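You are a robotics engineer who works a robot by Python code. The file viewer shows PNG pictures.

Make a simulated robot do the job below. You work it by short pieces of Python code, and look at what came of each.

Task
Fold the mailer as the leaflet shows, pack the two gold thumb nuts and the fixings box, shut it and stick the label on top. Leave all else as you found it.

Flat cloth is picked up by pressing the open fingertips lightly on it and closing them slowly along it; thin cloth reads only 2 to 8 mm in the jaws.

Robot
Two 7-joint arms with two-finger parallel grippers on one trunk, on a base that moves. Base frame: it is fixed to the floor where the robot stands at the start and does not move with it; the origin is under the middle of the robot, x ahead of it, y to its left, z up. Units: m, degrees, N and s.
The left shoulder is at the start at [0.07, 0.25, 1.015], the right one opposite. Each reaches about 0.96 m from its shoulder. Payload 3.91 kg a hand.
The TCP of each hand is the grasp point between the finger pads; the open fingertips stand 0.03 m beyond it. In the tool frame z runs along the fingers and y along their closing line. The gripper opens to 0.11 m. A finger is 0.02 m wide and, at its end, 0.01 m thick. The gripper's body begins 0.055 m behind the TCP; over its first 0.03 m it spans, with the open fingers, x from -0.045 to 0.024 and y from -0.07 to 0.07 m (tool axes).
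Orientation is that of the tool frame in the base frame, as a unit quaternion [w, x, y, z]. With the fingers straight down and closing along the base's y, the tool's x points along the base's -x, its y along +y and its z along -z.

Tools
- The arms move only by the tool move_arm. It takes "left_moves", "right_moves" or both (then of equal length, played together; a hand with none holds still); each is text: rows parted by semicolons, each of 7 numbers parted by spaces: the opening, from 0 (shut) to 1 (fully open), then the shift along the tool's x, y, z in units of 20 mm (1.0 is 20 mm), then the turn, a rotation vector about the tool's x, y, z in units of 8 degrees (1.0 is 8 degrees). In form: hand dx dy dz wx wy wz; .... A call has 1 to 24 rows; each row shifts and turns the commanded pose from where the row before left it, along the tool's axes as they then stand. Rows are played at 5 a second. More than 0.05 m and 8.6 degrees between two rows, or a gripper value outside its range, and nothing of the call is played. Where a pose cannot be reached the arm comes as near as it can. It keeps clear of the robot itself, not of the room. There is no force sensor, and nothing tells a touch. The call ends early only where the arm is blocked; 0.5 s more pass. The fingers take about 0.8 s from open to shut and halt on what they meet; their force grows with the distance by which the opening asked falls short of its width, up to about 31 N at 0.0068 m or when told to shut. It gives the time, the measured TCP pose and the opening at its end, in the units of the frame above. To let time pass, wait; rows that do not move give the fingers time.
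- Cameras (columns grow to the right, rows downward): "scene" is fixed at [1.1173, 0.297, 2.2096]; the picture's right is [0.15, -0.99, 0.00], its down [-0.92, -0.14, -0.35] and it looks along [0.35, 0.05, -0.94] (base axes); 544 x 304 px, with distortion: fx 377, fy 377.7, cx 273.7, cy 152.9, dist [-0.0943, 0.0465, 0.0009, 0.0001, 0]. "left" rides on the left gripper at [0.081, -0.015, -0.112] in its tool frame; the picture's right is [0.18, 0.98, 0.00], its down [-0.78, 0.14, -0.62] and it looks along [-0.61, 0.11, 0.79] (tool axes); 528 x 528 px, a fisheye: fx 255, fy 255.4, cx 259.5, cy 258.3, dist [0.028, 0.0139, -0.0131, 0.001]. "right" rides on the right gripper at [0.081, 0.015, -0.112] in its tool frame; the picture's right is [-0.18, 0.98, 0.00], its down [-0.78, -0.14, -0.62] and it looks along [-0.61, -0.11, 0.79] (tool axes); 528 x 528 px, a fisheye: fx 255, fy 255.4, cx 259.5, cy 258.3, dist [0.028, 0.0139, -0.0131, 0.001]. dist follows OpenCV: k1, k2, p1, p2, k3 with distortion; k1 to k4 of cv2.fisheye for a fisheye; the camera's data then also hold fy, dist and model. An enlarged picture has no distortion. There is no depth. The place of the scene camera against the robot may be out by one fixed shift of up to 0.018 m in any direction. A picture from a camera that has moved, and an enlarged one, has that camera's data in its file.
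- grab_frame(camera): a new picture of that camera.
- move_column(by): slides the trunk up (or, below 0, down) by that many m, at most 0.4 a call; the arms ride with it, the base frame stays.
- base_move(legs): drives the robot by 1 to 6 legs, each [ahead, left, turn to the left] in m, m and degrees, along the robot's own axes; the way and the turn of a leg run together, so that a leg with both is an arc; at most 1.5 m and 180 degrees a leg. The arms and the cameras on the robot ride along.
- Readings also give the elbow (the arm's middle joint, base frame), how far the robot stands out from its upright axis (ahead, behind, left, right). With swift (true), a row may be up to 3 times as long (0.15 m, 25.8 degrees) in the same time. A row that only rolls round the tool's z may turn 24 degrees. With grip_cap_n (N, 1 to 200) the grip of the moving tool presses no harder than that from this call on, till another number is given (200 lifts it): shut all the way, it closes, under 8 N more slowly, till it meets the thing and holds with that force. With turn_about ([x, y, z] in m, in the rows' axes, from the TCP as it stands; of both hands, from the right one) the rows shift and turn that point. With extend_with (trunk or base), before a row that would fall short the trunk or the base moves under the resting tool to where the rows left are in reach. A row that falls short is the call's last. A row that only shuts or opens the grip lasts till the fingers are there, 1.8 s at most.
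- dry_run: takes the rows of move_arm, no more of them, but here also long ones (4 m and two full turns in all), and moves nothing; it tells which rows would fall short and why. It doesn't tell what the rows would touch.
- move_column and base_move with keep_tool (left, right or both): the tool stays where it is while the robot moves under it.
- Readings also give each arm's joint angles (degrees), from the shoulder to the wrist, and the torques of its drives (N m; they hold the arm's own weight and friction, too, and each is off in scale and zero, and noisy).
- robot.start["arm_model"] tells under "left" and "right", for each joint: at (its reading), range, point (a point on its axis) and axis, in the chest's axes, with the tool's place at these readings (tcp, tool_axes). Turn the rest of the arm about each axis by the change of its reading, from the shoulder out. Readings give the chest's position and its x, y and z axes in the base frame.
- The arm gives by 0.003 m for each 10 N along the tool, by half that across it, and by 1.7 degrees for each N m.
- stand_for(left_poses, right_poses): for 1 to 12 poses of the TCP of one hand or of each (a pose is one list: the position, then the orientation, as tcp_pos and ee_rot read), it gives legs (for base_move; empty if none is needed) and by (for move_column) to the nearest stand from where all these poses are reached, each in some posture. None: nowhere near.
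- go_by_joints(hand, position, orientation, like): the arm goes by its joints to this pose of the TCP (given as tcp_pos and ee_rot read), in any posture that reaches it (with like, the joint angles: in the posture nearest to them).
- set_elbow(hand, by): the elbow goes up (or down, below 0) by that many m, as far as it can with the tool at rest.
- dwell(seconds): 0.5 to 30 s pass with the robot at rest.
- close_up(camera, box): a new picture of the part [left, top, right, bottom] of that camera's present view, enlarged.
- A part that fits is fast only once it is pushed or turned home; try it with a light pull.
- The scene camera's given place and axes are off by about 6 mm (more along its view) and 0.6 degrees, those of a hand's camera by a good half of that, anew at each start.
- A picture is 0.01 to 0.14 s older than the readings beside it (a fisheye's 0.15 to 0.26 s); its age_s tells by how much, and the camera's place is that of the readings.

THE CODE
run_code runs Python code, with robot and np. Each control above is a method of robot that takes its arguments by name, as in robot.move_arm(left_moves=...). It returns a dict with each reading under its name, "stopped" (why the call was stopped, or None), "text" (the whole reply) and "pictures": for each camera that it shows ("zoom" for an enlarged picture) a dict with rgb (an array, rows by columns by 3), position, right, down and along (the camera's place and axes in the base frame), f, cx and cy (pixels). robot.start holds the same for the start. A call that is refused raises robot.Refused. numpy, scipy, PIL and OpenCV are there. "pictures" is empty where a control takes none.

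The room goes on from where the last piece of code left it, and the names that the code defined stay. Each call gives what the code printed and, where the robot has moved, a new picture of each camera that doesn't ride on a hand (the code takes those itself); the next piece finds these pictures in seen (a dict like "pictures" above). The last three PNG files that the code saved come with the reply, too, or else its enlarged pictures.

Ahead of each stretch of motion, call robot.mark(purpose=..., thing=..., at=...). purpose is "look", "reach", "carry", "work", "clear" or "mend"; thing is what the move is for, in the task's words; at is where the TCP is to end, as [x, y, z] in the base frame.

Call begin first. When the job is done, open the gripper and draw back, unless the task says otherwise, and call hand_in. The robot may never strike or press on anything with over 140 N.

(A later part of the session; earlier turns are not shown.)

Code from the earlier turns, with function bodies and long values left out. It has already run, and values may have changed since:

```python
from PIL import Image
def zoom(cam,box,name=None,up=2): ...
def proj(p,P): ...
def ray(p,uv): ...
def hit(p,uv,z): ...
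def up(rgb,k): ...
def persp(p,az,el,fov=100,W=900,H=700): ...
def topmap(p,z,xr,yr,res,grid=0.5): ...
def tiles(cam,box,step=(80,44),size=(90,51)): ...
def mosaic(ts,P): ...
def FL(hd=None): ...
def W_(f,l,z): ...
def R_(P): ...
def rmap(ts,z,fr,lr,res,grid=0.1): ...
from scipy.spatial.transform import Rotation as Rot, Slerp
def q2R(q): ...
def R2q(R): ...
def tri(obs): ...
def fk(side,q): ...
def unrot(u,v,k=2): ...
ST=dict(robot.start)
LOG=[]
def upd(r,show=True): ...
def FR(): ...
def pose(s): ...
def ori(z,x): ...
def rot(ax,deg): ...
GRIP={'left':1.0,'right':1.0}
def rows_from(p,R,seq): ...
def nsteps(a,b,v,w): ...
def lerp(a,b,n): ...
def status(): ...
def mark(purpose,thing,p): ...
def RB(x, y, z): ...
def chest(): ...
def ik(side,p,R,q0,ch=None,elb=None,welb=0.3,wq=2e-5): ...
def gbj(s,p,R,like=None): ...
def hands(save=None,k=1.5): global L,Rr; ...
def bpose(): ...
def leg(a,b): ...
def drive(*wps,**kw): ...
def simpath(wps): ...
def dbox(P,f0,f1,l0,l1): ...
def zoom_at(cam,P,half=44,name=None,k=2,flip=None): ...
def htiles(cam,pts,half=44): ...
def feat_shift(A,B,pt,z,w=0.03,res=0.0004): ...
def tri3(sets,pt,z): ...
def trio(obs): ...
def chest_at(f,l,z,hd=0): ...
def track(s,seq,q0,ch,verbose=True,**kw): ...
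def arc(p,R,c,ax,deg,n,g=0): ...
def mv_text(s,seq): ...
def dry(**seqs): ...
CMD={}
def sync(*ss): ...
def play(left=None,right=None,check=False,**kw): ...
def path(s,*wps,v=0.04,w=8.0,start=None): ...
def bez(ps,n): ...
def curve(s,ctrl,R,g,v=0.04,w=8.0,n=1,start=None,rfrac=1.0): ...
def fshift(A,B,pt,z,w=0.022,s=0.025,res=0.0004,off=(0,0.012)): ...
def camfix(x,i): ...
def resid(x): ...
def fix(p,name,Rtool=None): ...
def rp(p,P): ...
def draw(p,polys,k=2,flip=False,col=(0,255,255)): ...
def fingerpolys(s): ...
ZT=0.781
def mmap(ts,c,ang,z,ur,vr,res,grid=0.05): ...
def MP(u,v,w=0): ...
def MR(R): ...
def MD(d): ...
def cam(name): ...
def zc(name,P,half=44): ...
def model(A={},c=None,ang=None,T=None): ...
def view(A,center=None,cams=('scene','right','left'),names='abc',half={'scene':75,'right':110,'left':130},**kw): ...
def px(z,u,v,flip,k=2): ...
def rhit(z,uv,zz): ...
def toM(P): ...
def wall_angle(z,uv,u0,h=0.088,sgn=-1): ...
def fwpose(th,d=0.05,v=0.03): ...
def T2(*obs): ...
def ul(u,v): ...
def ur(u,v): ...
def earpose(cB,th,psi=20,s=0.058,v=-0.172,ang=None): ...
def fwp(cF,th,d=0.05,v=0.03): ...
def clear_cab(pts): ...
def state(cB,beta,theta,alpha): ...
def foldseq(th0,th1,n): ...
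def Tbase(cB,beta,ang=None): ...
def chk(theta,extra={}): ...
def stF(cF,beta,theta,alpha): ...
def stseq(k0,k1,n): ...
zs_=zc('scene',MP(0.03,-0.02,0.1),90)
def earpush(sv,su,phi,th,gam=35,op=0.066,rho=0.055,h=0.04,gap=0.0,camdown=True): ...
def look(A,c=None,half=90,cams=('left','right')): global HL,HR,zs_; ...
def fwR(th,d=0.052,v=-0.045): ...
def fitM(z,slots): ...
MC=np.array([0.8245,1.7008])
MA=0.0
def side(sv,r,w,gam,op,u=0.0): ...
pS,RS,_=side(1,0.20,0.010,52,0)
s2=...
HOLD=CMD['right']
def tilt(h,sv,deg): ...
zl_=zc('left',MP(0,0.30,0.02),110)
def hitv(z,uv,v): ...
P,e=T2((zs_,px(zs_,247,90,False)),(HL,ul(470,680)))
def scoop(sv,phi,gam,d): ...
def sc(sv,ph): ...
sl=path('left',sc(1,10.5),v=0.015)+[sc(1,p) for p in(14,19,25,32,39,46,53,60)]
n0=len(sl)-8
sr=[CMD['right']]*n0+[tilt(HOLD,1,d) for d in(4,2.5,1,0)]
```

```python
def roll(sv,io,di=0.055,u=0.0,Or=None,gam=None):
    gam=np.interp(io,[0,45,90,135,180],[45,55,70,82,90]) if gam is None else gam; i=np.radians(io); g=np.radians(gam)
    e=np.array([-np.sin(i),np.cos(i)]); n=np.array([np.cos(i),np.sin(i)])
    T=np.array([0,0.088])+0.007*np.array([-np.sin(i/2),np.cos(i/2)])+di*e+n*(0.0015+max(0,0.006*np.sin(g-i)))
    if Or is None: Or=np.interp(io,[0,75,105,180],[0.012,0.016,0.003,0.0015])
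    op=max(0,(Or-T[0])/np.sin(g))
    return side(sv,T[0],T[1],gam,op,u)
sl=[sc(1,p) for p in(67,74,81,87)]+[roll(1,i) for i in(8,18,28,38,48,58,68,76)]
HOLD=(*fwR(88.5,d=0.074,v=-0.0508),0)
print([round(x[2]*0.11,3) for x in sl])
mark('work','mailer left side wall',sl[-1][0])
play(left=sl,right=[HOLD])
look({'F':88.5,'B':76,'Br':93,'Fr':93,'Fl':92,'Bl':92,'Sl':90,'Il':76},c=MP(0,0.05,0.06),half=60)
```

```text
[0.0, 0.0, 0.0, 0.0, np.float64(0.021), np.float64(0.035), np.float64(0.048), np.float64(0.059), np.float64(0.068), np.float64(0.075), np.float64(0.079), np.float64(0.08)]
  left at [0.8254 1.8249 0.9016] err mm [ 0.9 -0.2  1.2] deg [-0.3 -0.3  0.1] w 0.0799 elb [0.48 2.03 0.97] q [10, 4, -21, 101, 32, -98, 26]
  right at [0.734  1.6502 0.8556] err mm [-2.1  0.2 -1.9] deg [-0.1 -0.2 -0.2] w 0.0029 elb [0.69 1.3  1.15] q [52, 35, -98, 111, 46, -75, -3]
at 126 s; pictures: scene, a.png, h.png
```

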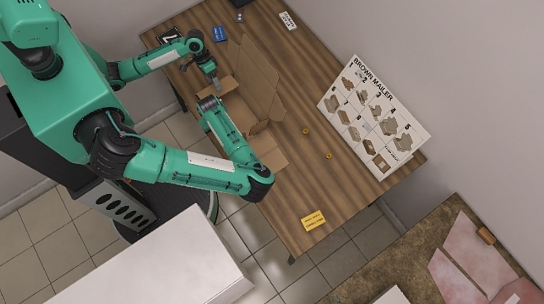

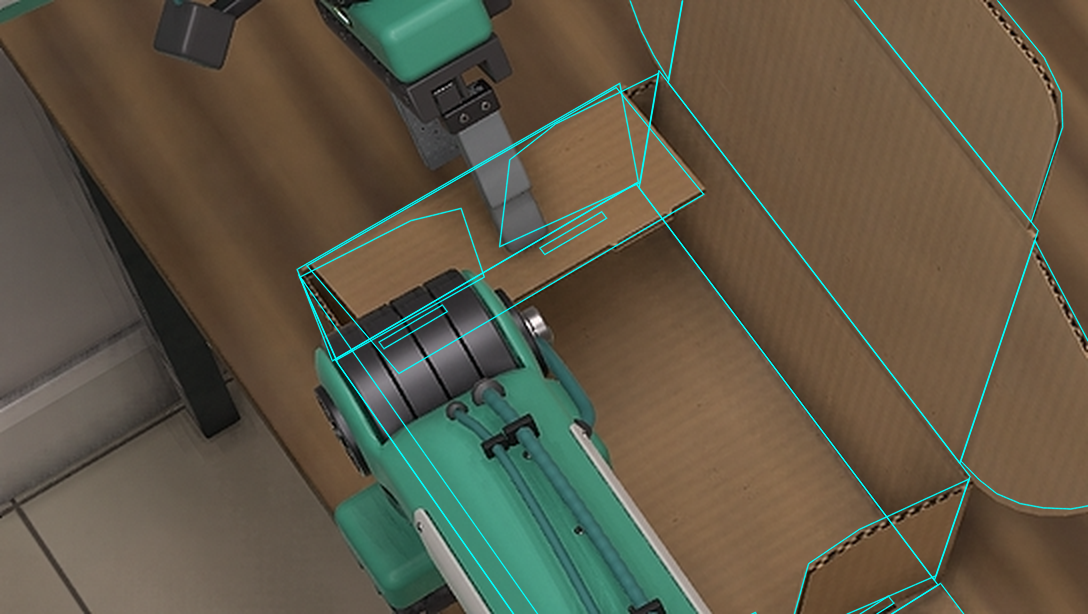

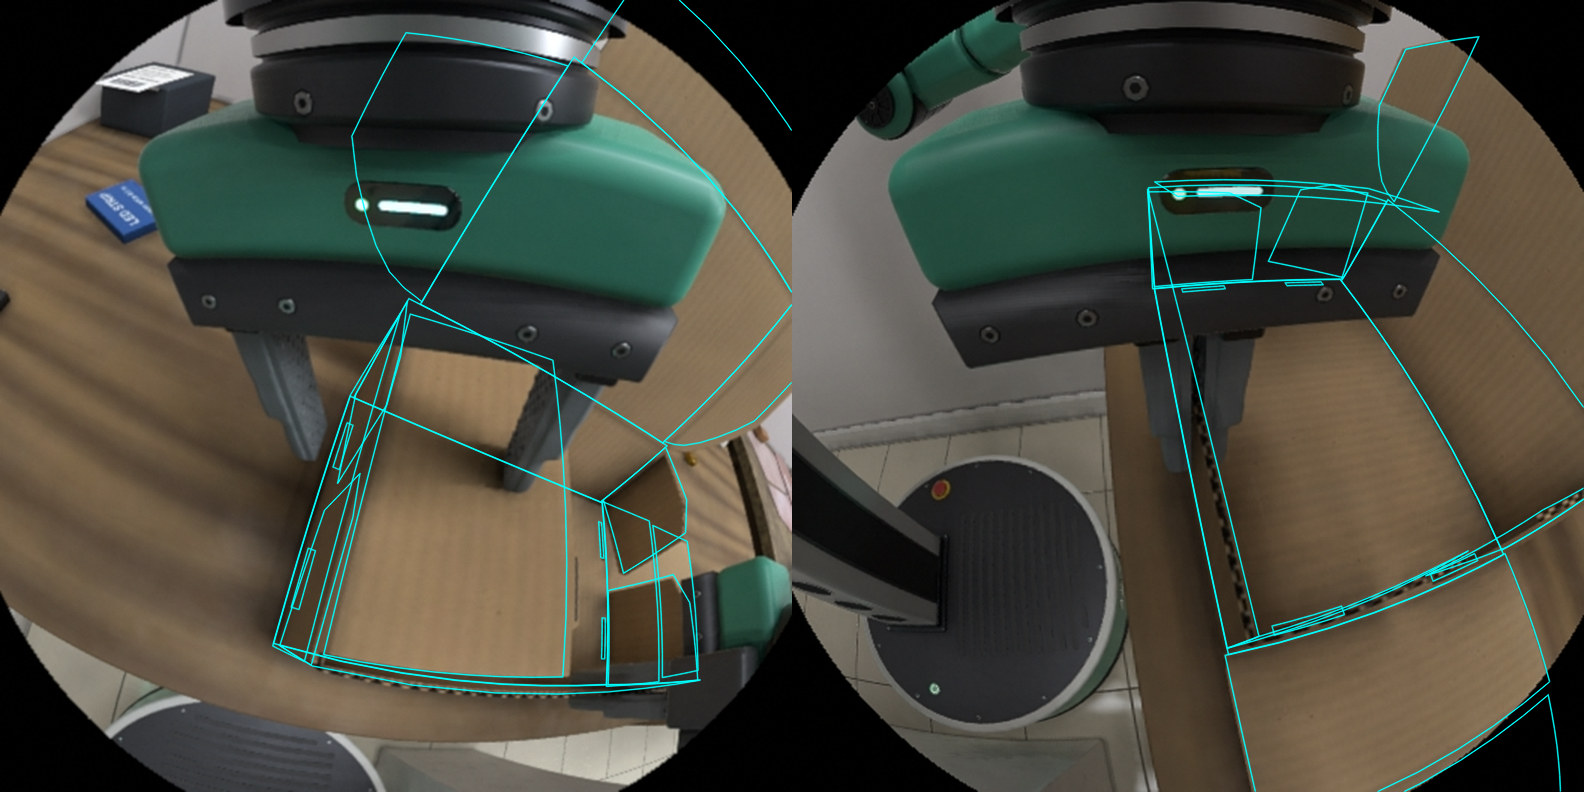

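```python
sl=[roll(1,i) for i in(85,94,103,112,121,130)]
print([round(float(x[2])*0.11,3) for x in sl])
play(left=sl)
look({'F':88.5,'B':80,'Br':93,'Fr':93,'Fl':92,'Bl':92,'Sl':90,'Il':130},c=MP(0,0.05,0.06),half=60)
```

```text
[0.076, 0.072, 0.066, 0.062, 0.058, 0.053]
  left at [0.8257 1.8112 0.8839] err mm [ 1.2 -3.9 20.3] deg [-2.9 -1.  -0.2] w 0.0548 elb [0.51 2.02 0.98] q [13, 4, -29, 98, 20, -100, 30]
time: 127.6
left_tcp_pos: [1.8764, 0.6642, 0.8839]
left_ee_rot: [-0.034, 0.391, 0.914, -0.101]
left_grip_width: 0.0548
left_joint angles: [12.9, 3.6, -28.8, 97.5, 20.2, -100.1, 30.3]
left_joint torques: [-1.76, 8.59, 1.12, -9.0, -3.33, -0.8, 0.36]
left_elbow: [1.8014, 1.0359, 0.9787]
right_tcp_pos: [1.6965, 0.6186, 0.8553]
right_ee_rot: [0.008, -0.372, 0.928, -0.016]
right_grip_width: 0.0029
right_joint angles: [51.5, 35.0, -98.5, 110.8, 46.3, -74.9, -3.1]
right_joint torques: [17.04, 4.93, 8.48, 4.52, 1.15, -0.35, -0.15]
right_elbow: [1.4099, 0.4047, 1.1517]
left joints allow a turn about the tool's z of: [240.0, -50.0]
trunk travel left (down, up): [-0.801, 0.139]
robot x, y, heading: [1.4911, 0.9725, -43.8]
stands out: [0.542, 0.29, 0.333, 0.536]
chest position: [1.4907, 0.9701, 1.3659]
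chest axes: [[0.7221, -0.6918, 0.0005], [0.6918, 0.7221, 0.0008], [-0.0009, -0.0002, 1.0]]
at 128 s; pictures: scene, a.png, h.png
```

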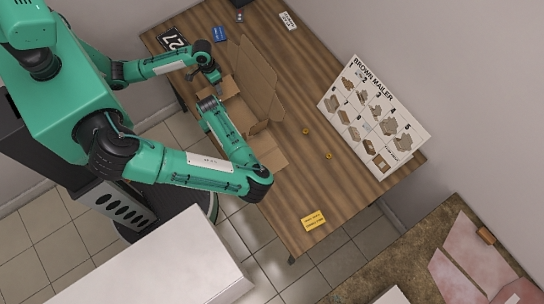

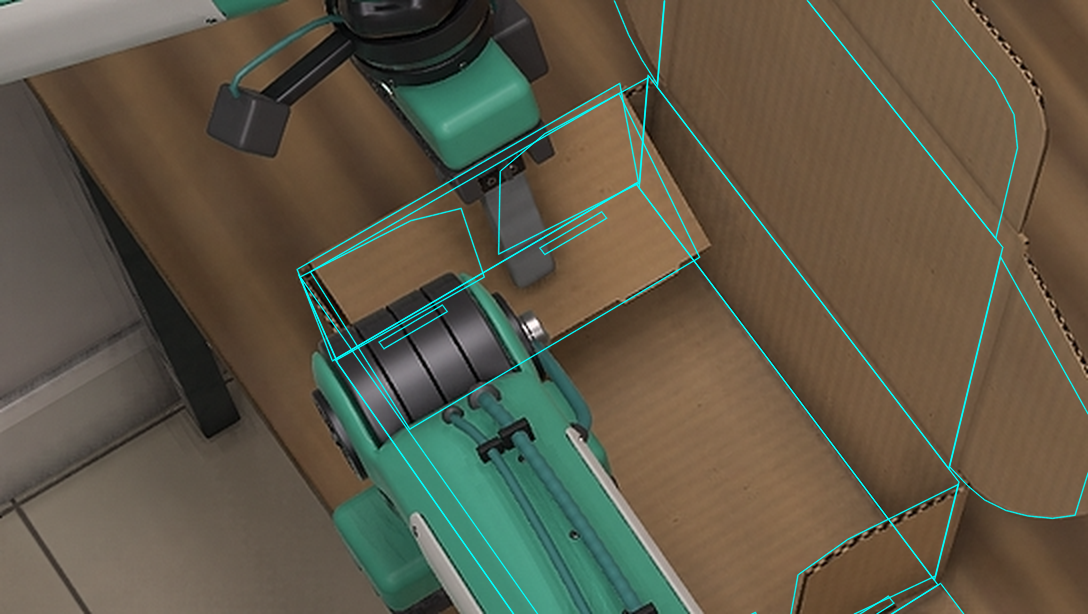

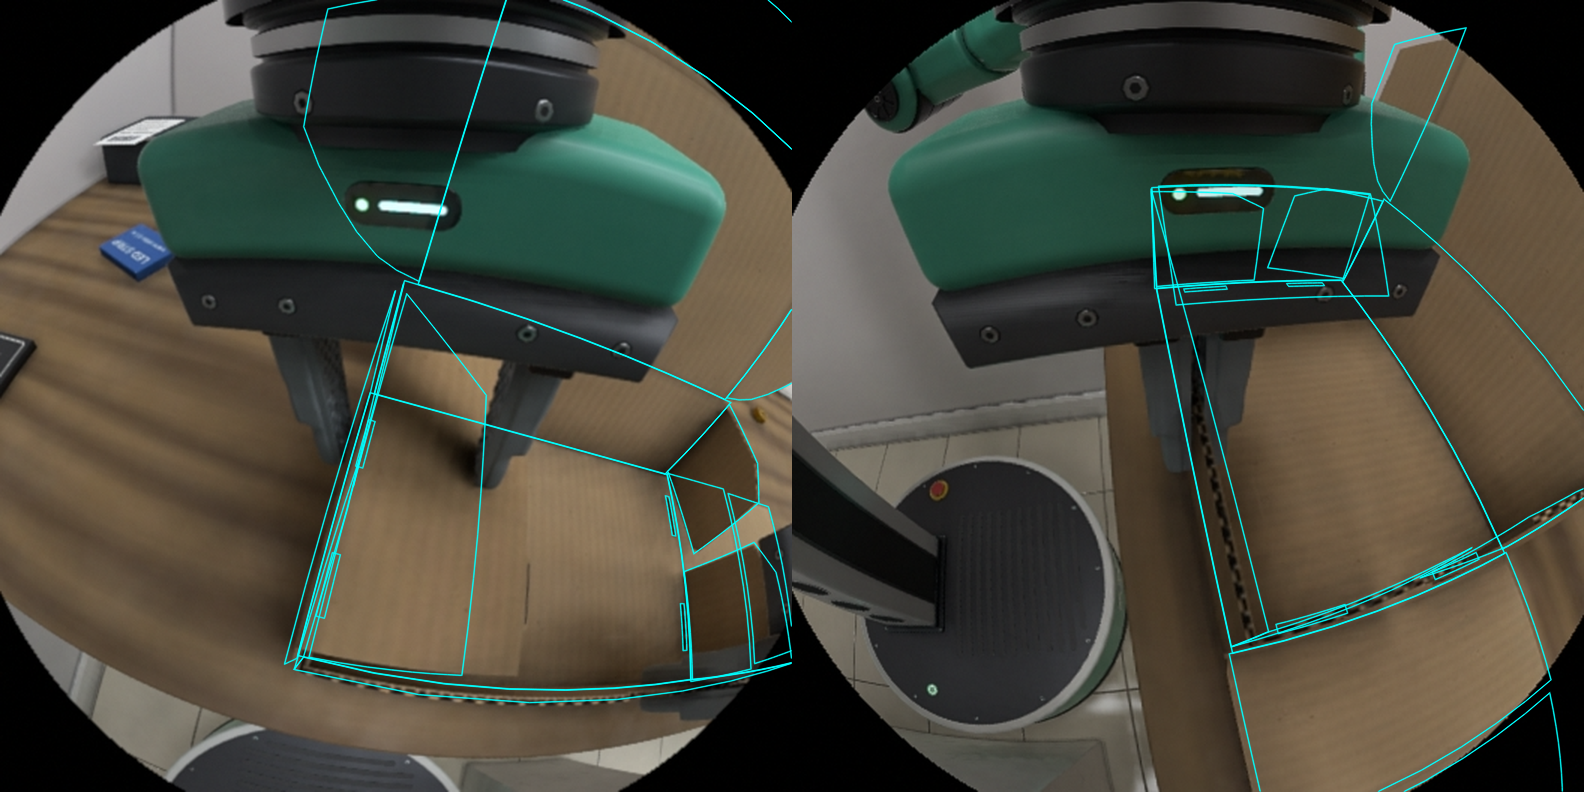

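```python
za=zc('scene',MP(0.06,0.12,0.08),45); Image.fromarray(draw(za,[],2)).save('a.png')
zb=zc('left',MP(-0.085,0.125,0.085),50); Image.fromarray(draw(zb,[],2,True)).save('b.png')
print(wall_angle(zs_,px(zs_,968,480,False),0.0865,0.088,1))
print(toM(pose('left')[0]))
```

```text
(np.float64(77.18204769345442), np.float64(-0.13154302697660736))
[0.00117147 0.11036129 0.1014    ]
at 128 s; pictures: a.png, b.png
```

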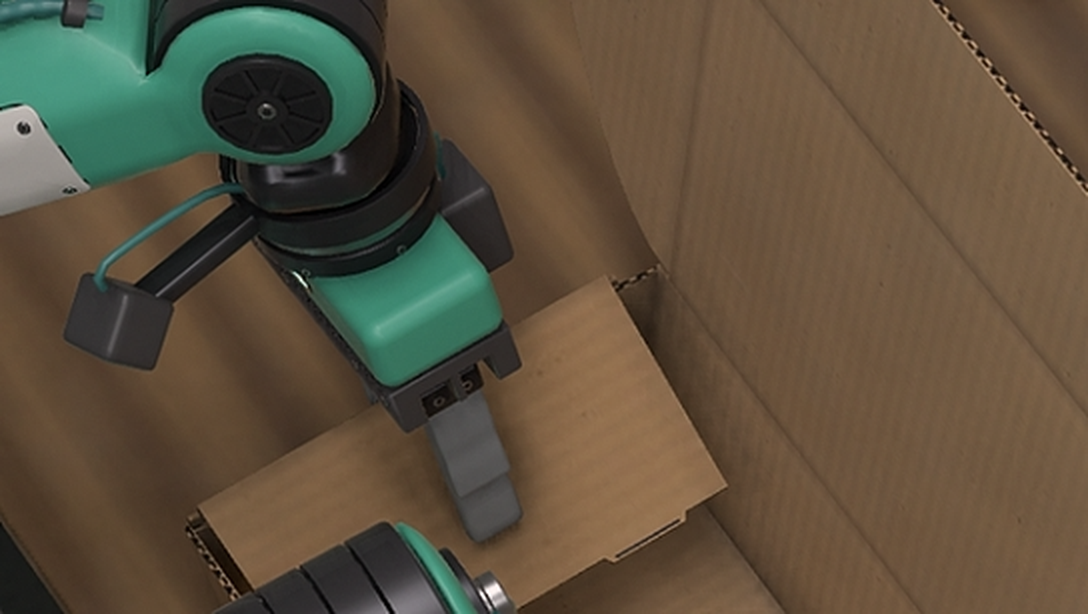

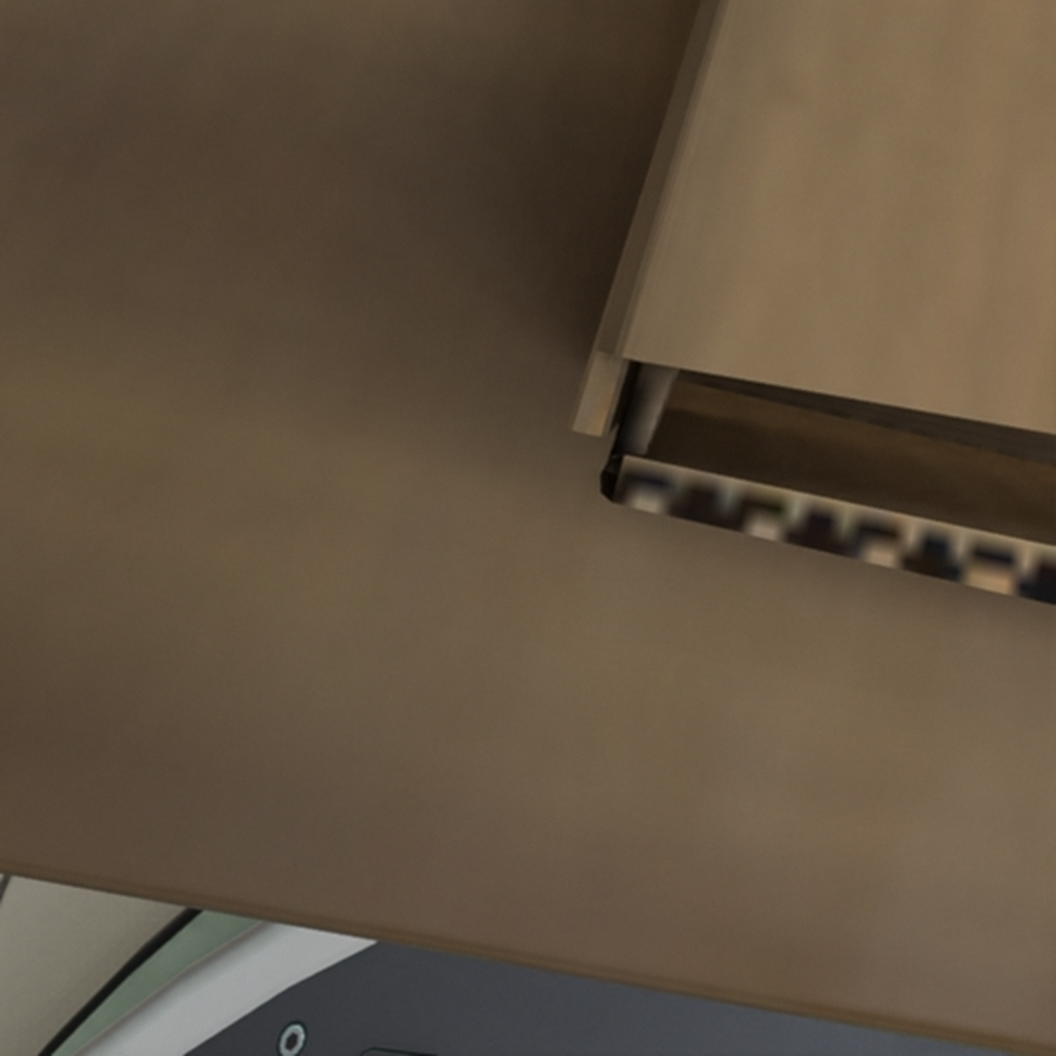

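```python
sl=path('left',roll(1,88,Or=0.004),v=0.01,w=4)
mark('mend','mailer left side wall',sl[-1][0])
play(left=sl)
RD=MR(ori([0,0,-1],[0,-1,0]))
p0=CMD['right'][0]
sr=[(p0,CMD['right'][1],0.25),(p0+[0,0,0.015],CMD['right'][1],0.5),(p0+[0,0,0.04],RD,0.7)]
sr+=curve('right',[MP(-0.085,-0.06,0.15),MP(-0.01,-0.127,0.16),MP(0,-0.127,0.14)],RD,0.095/0.11,start=sr[-1],v=0.03)
mark('mend','mailer right ears',MP(0,-0.127,0.112))
play(right=sr)
look({'F':78,'B':77,'Br':93,'Fr':93,'Sl':90,'Il':88},c=MP(0,0.0,0.06),half=70)
zr_=zc('right',MP(0,-0.127,0.085),130); Image.fromarray(draw(zr_,list(model({'F':78,'B':77,'Br':93,'Fr':93}).values()),2,True)).save('b.png')
```

```text
left at [0.824  1.8175 0.8773] err mm [ -0.5   1.4 -16.8] deg [2.6 0.5 0.3] w 0.0681 elb [0.49 2.02 0.98] q [11, 4, -25, 98, 26, -98, 28]
time: 129.1
left_tcp_pos: [1.8798, 0.6698, 0.8773]
left_ee_rot: [-0.065, 0.383, 0.91, -0.143]
left_grip_width: 0.0681
left_joint angles: [11.1, 4.1, -25.1, 97.6, 25.5, -98.0, 28.1]
left_joint torques: [10.94, -0.83, 2.15, 6.96, -0.01, -0.56, 0.32]
left_elbow: [1.7967, 1.0525, 0.9773]
right_tcp_pos: [1.6969, 0.6182, 0.856]
right_ee_rot: [0.006, -0.375, 0.927, -0.011]
right_grip_width: 0.0029
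right_joint angles: [51.6, 35.1, -98.5, 111.3, 46.6, -75.3, -3.1]
right_joint torques: [19.26, 5.82, 9.84, 3.18, 0.31, -0.19, -0.15]
right_elbow: [1.4112, 0.4063, 1.1539]
left joints allow a turn about the tool's z of: [230.0, -50.0]
trunk travel left (down, up): [-0.801, 0.139]
robot x, y, heading: [1.4911, 0.9725, -43.8]
stands out: [0.546, 0.29, 0.337, 0.537]
chest position: [1.4943, 0.967, 1.364]
chest axes: [[0.7221, -0.6918, -0.003], [0.6918, 0.7221, 0.0006], [0.0018, -0.0025, 1.0]]
  right at [0.8239 1.5724 0.9199] err mm [-0.6 -1.4 -2.6] deg [0.1 0.2 0.2] w 0.0954 elb [0.68 1.25 1.22] q [60, 44, -93, 109, 62, -75, -20]
at 132 s; pictures: scene, a.png, h.png, b.png
```

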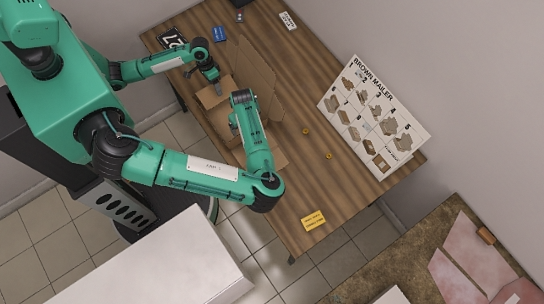

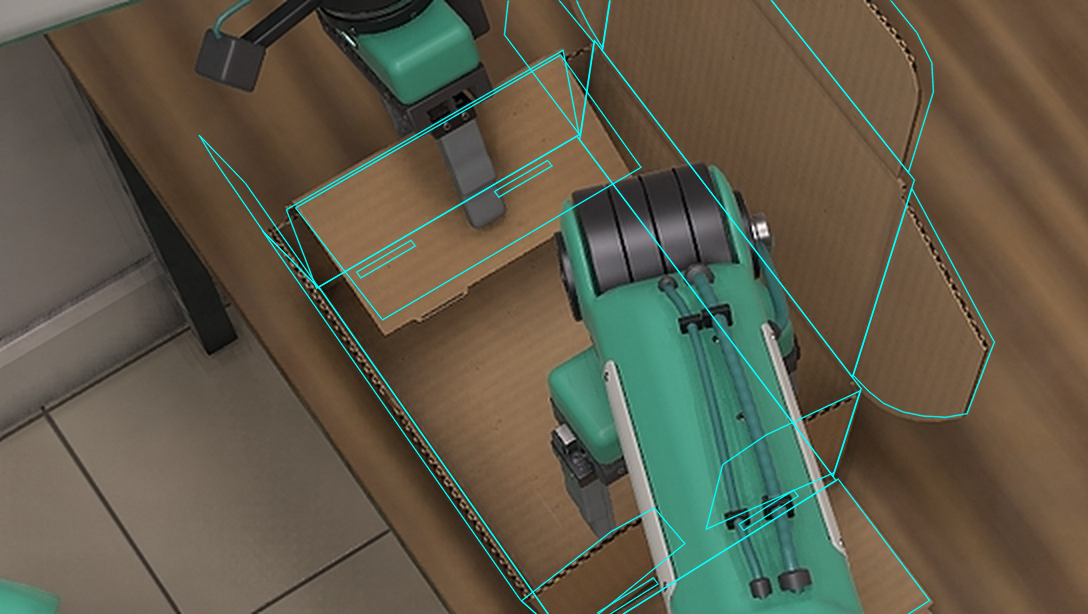

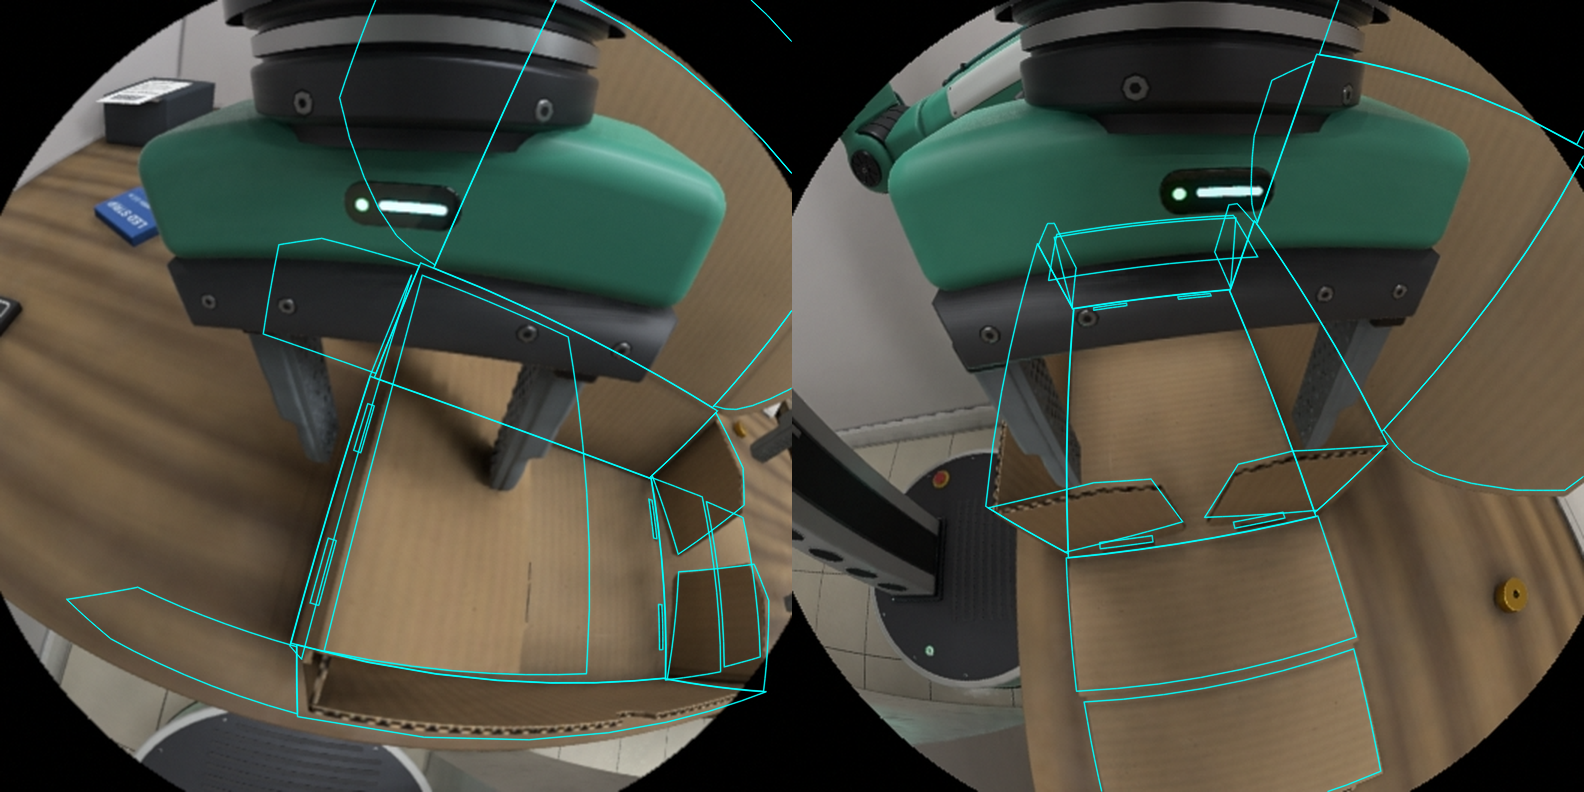

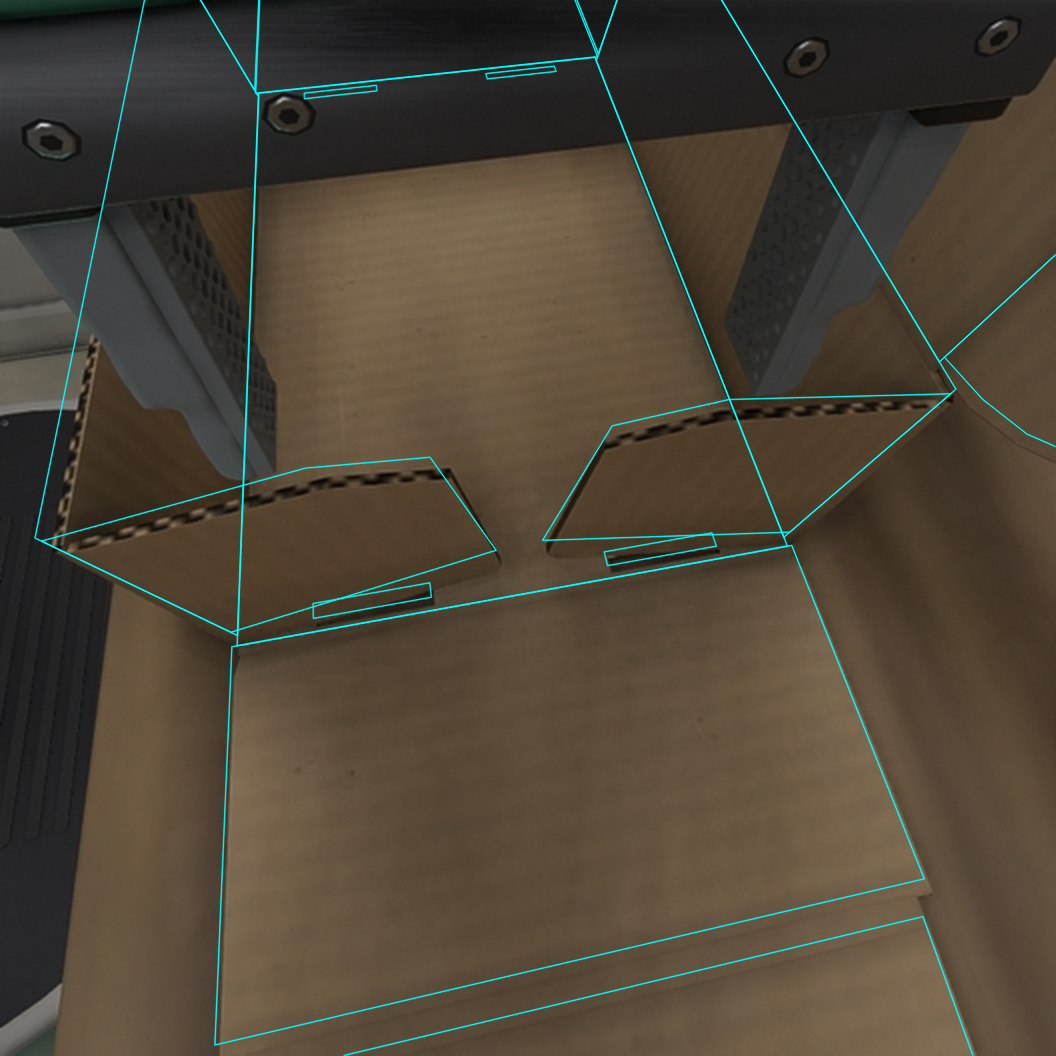

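```python
pj,Rj=R_(np.array([1.8764,0.6642,0.8839])),FR().T@q2R([-0.034,0.391,0.914,-0.101])
a=roll(1,130); b=roll(1,88,Or=0.004)
CMD['left']=(a[0]+a[1]@Rj.T@(b[0]-pj),a[1]@Rj.T@b[1],b[2])
print('true cmd',CMD['left'][0].round(4),'meas',pose('left')[0].round(4),np.degrees(Rot.from_matrix(pose('left')[1]@CMD['left'][1].T).as_rotvec()).round(1))
def play(left=None,right=None,tol=0.008,**kw):
    seqs={s:list(q) for s,q in(('left',left),('right',right)) if q}
    n=max(len(q) for q in seqs.values())
    for s in seqs: seqs[s]+=[seqs[s][-1]]*(n-len(seqs[s]))
    nch=int(np.ceil(n/24)); cuts=np.linspace(0,n,nch+1).round().astype(int)
    for a,b in zip(cuts[:-1],cuts[1:]):
        mv={s+'_moves':';'.join(rows_from(CMD[s][0],CMD[s][1],q[a:b])) for s,q in seqs.items()}
        r=upd(robot.move_arm(**mv,**kw)); LOG.append(r['text']); off=False
        for s,q in seqs.items():
            CMD[s]=(np.array(q[b-1][0]),q[b-1][1],q[b-1][2]); GRIP[s]=q[b-1][2]
            p,R=pose(s); e=p-CMD[s][0]; ea=np.degrees(Rot.from_matrix(R@CMD[s][1].T).as_rotvec())
            print(' ',s,'at',p.round(4),'err mm',(e*1000).round(1),'deg',ea.round(1),'w',ST[s+'_grip_width'],'elb',R_(ST[s+'_elbow']).round(2),'q',np.round(ST[s+'_joint angles']).astype(int).tolist())
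            off|=np.linalg.norm(e)>tol
        if r['stopped'] or 'out of reach' in r['text']:
            print(r['text']); sync(*seqs); return False
        if off: print('OFF'); return False
    return True
def hitw(z,uv,w): return toM(rhit(z,uv,ZT+0.0015+w))
for uv,w in[((320,484),0.091),((190,517),0.088),((730,414),0.092),((850,408),0.088)]: print(hitw(zr_,px(zr_,*uv,True),w).round(4))
for uv in[(370,609),(662,560)]: print('slot',hitw(zr_,px(zr_,*uv,True),0.0015).round(4))
print(toM(pose('right')[0]))
```

```text
true cmd [0.8235 1.8195 0.874 ] meas [0.8233 1.8175 0.8768] [-0.2 -0.3 -0.1]
[-0.0441 -0.1307  0.091 ]
[-0.0721 -0.132   0.088 ]
[ 0.0479 -0.1303  0.092 ]
[ 0.0777 -0.1316  0.088 ]
slot [-0.0466 -0.1299  0.0015]
slot [ 0.0452 -0.1309  0.0015]
[-0.0006011  -0.12842526  0.1374    ]
at 132 s; pictures: none, as the robot has not moved
```

```python
MC=MC+[0,-0.003]
sr=[(MP(0,-0.128,w),RD,op/0.11) for w,op in[(0.128,.095),(0.1205,.095),(0.118,.095),(0.1155,.088),(0.113,.080),(0.111,.072),(0.1095,.064),(0.109,.057)]]
mark('mend','mailer right ears',sr[-1][0])
play(right=sr)
look({'F':90,'B':90,'Br':92,'Fr':92,'Fl':90,'Bl':90,'Sl':90,'Il':108},c=MP(0,0.0,0.06),half=70)
zr_=zc('right',MP(0,-0.127,0.085),130); Image.fromarray(draw(zr_,list(model({'F':90,'B':90,'Br':92,'Fr':92}).values()),2,True)).save('b.png')
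```

```text
right at [0.8234 1.57   0.8946] err mm [-1.1  0.2  3.1] deg [ 0.2 -0.2  0.4] w 0.0558 elb [0.69 1.25 1.21] q [58, 44, -94, 106, 60, -72, -21]
at 133 s; pictures: scene, a.png, h.png, b.png
```

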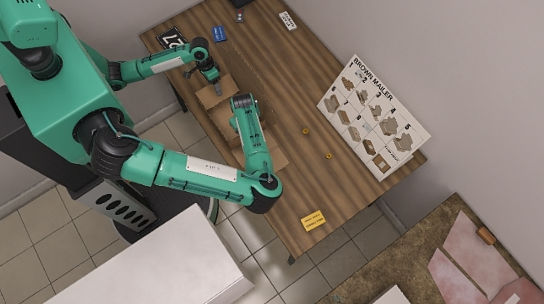

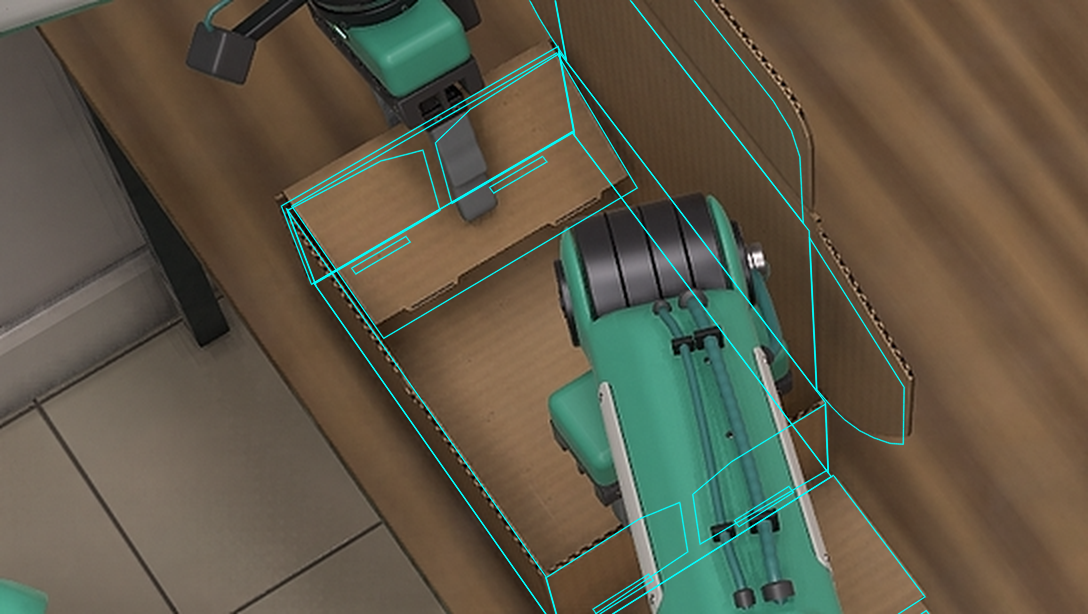

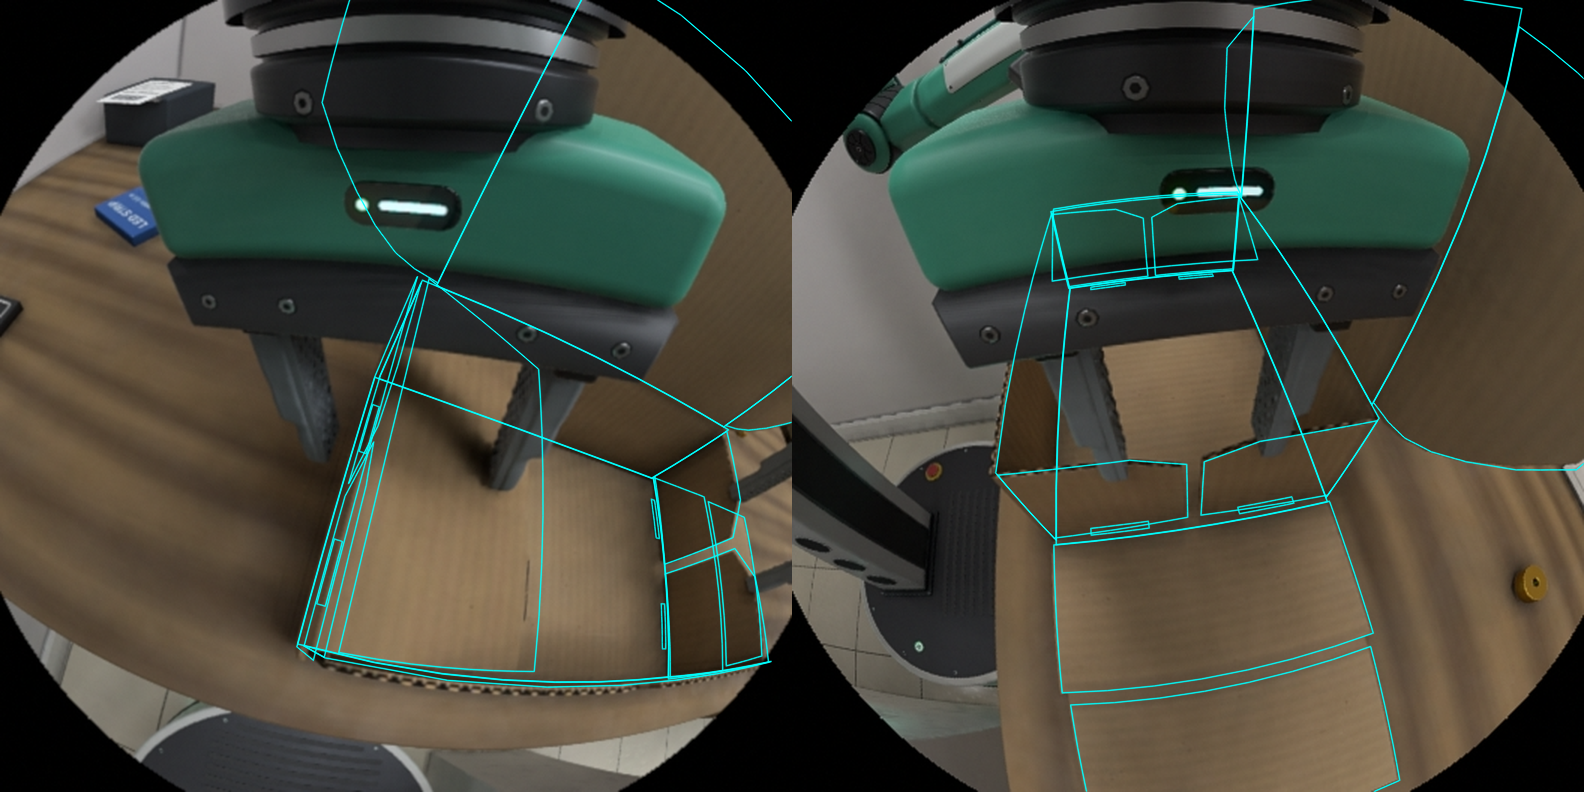

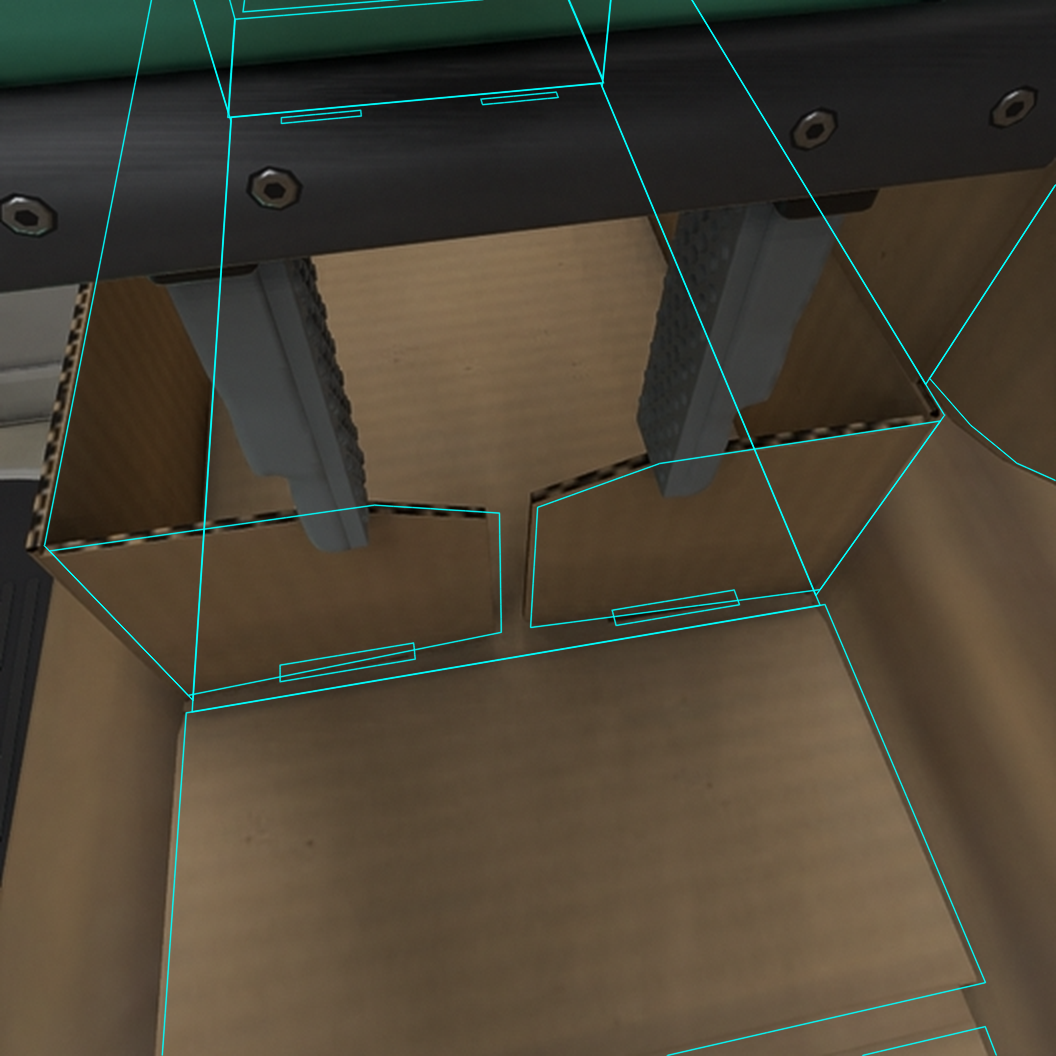

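```python
sl=[roll(1,i) for i in(116,123,130,137,144,151)]
print([round(float(x[2])*0.11,3) for x in sl], CMD['left'][2]*0.11, toM(sl[0][0]),toM(CMD['left'][0]))
mark('work','mailer left side wall',roll(1,180)[0])
ok=play(left=sl[:3],tol=0.006) and play(left=sl[3:],tol=0.006)
look({'F':89,'B':89,'Br':92,'Fr':92,'Fl':90,'Bl':90,'Sl':90,'Il':151},c=MP(0,0.05,0.06),half=55)
```

```text
[0.06, 0.057, 0.053, 0.048, 0.043, 0.037] 0.06816308217397457 [0.         0.11293267 0.09037189] [-0.00101925  0.12169835  0.09151615]
  left at [0.8243 1.8111 0.8658] err mm [-0.2 -0.9  2.2] deg [-0.1 -0.1  0.2] w 0.0514 elb [0.5  2.02 0.98] q [13, 3, -30, 95, 18, -100, 31]
  left at [0.8247 1.8164 0.8546] err mm [ 0.2 -0.7  2.5] deg [-0.2 -0.2  0.2] w 0.0369 elb [0.51 2.02 0.98] q [13, 4, -32, 93, 15, -100, 32]
at 135 s; pictures: scene, a.png, h.png
```

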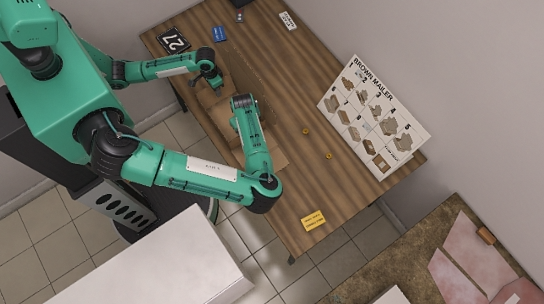

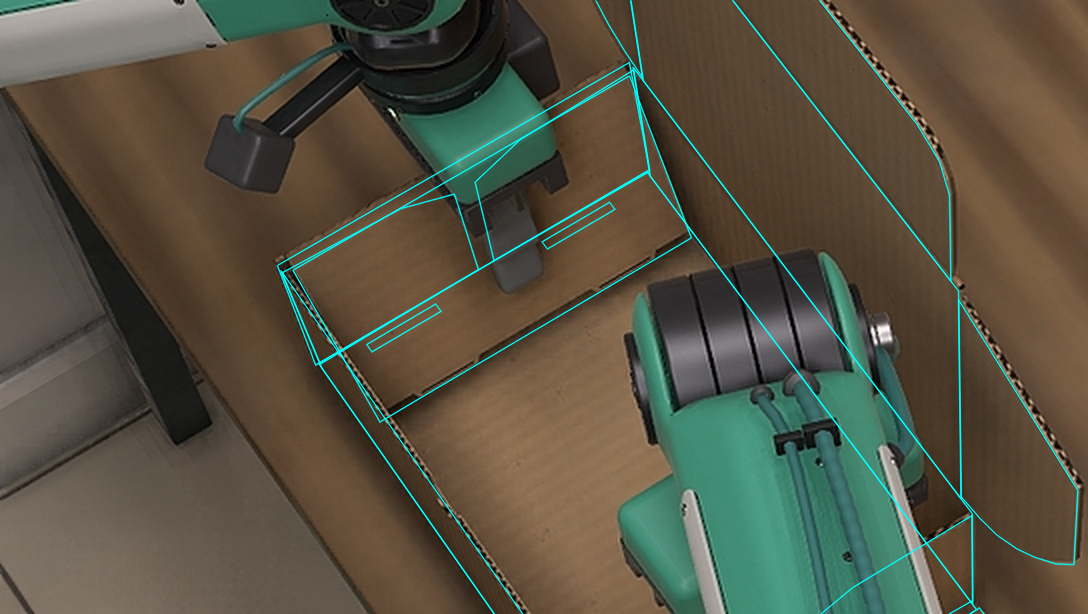

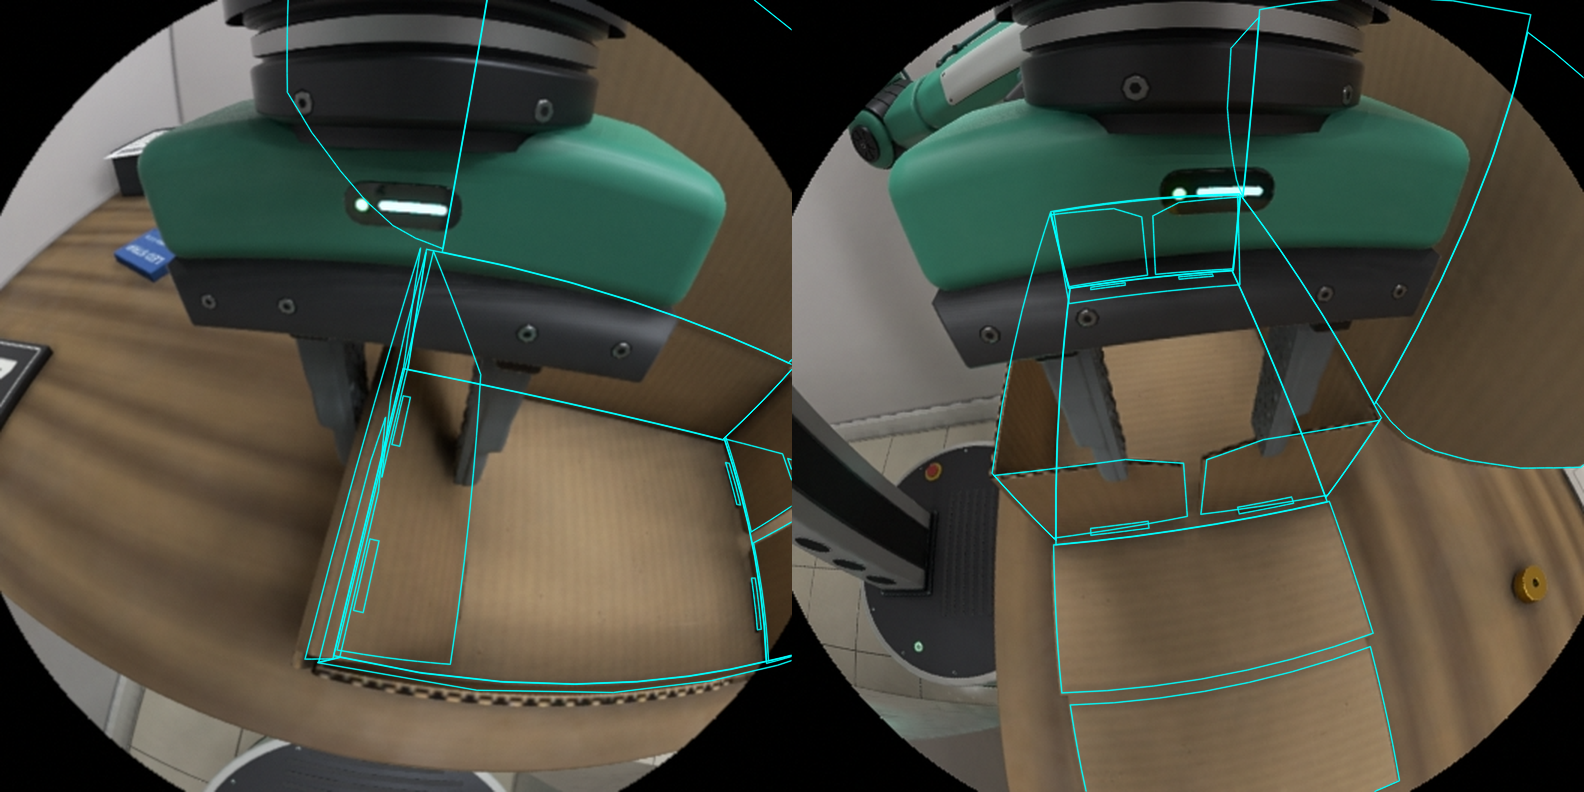

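```python
sl=[roll(1,i) for i in(158,165,171,176,180)]
sl.append((sl[-1][0],sl[-1][1],0.0))
play(left=sl,tol=0.006)
look({'F':89,'B':89,'Br':92,'Fr':92,'Fl':90,'Bl':90,'Sl':90,'Il':180},c=MP(0,0.08,0.04),half=45)
Image.fromarray(draw(zs_,[],2)).save('a.png')
zl_=zc('left',MP(-0.04,0.125,0.01),70); Image.fromarray(draw(zl_,[],2,True)).save('b.png')
```

```text
left at [0.8245 1.8249 0.8476] err mm [ 0.  -2.4  3.1] deg [-0.1 -0.3  0.2] w 0.0085 elb [0.51 2.02 0.99] q [14, 4, -34, 92, 11, -101, 33]
at 137 s; pictures: scene, h.png, a.png, b.png
```

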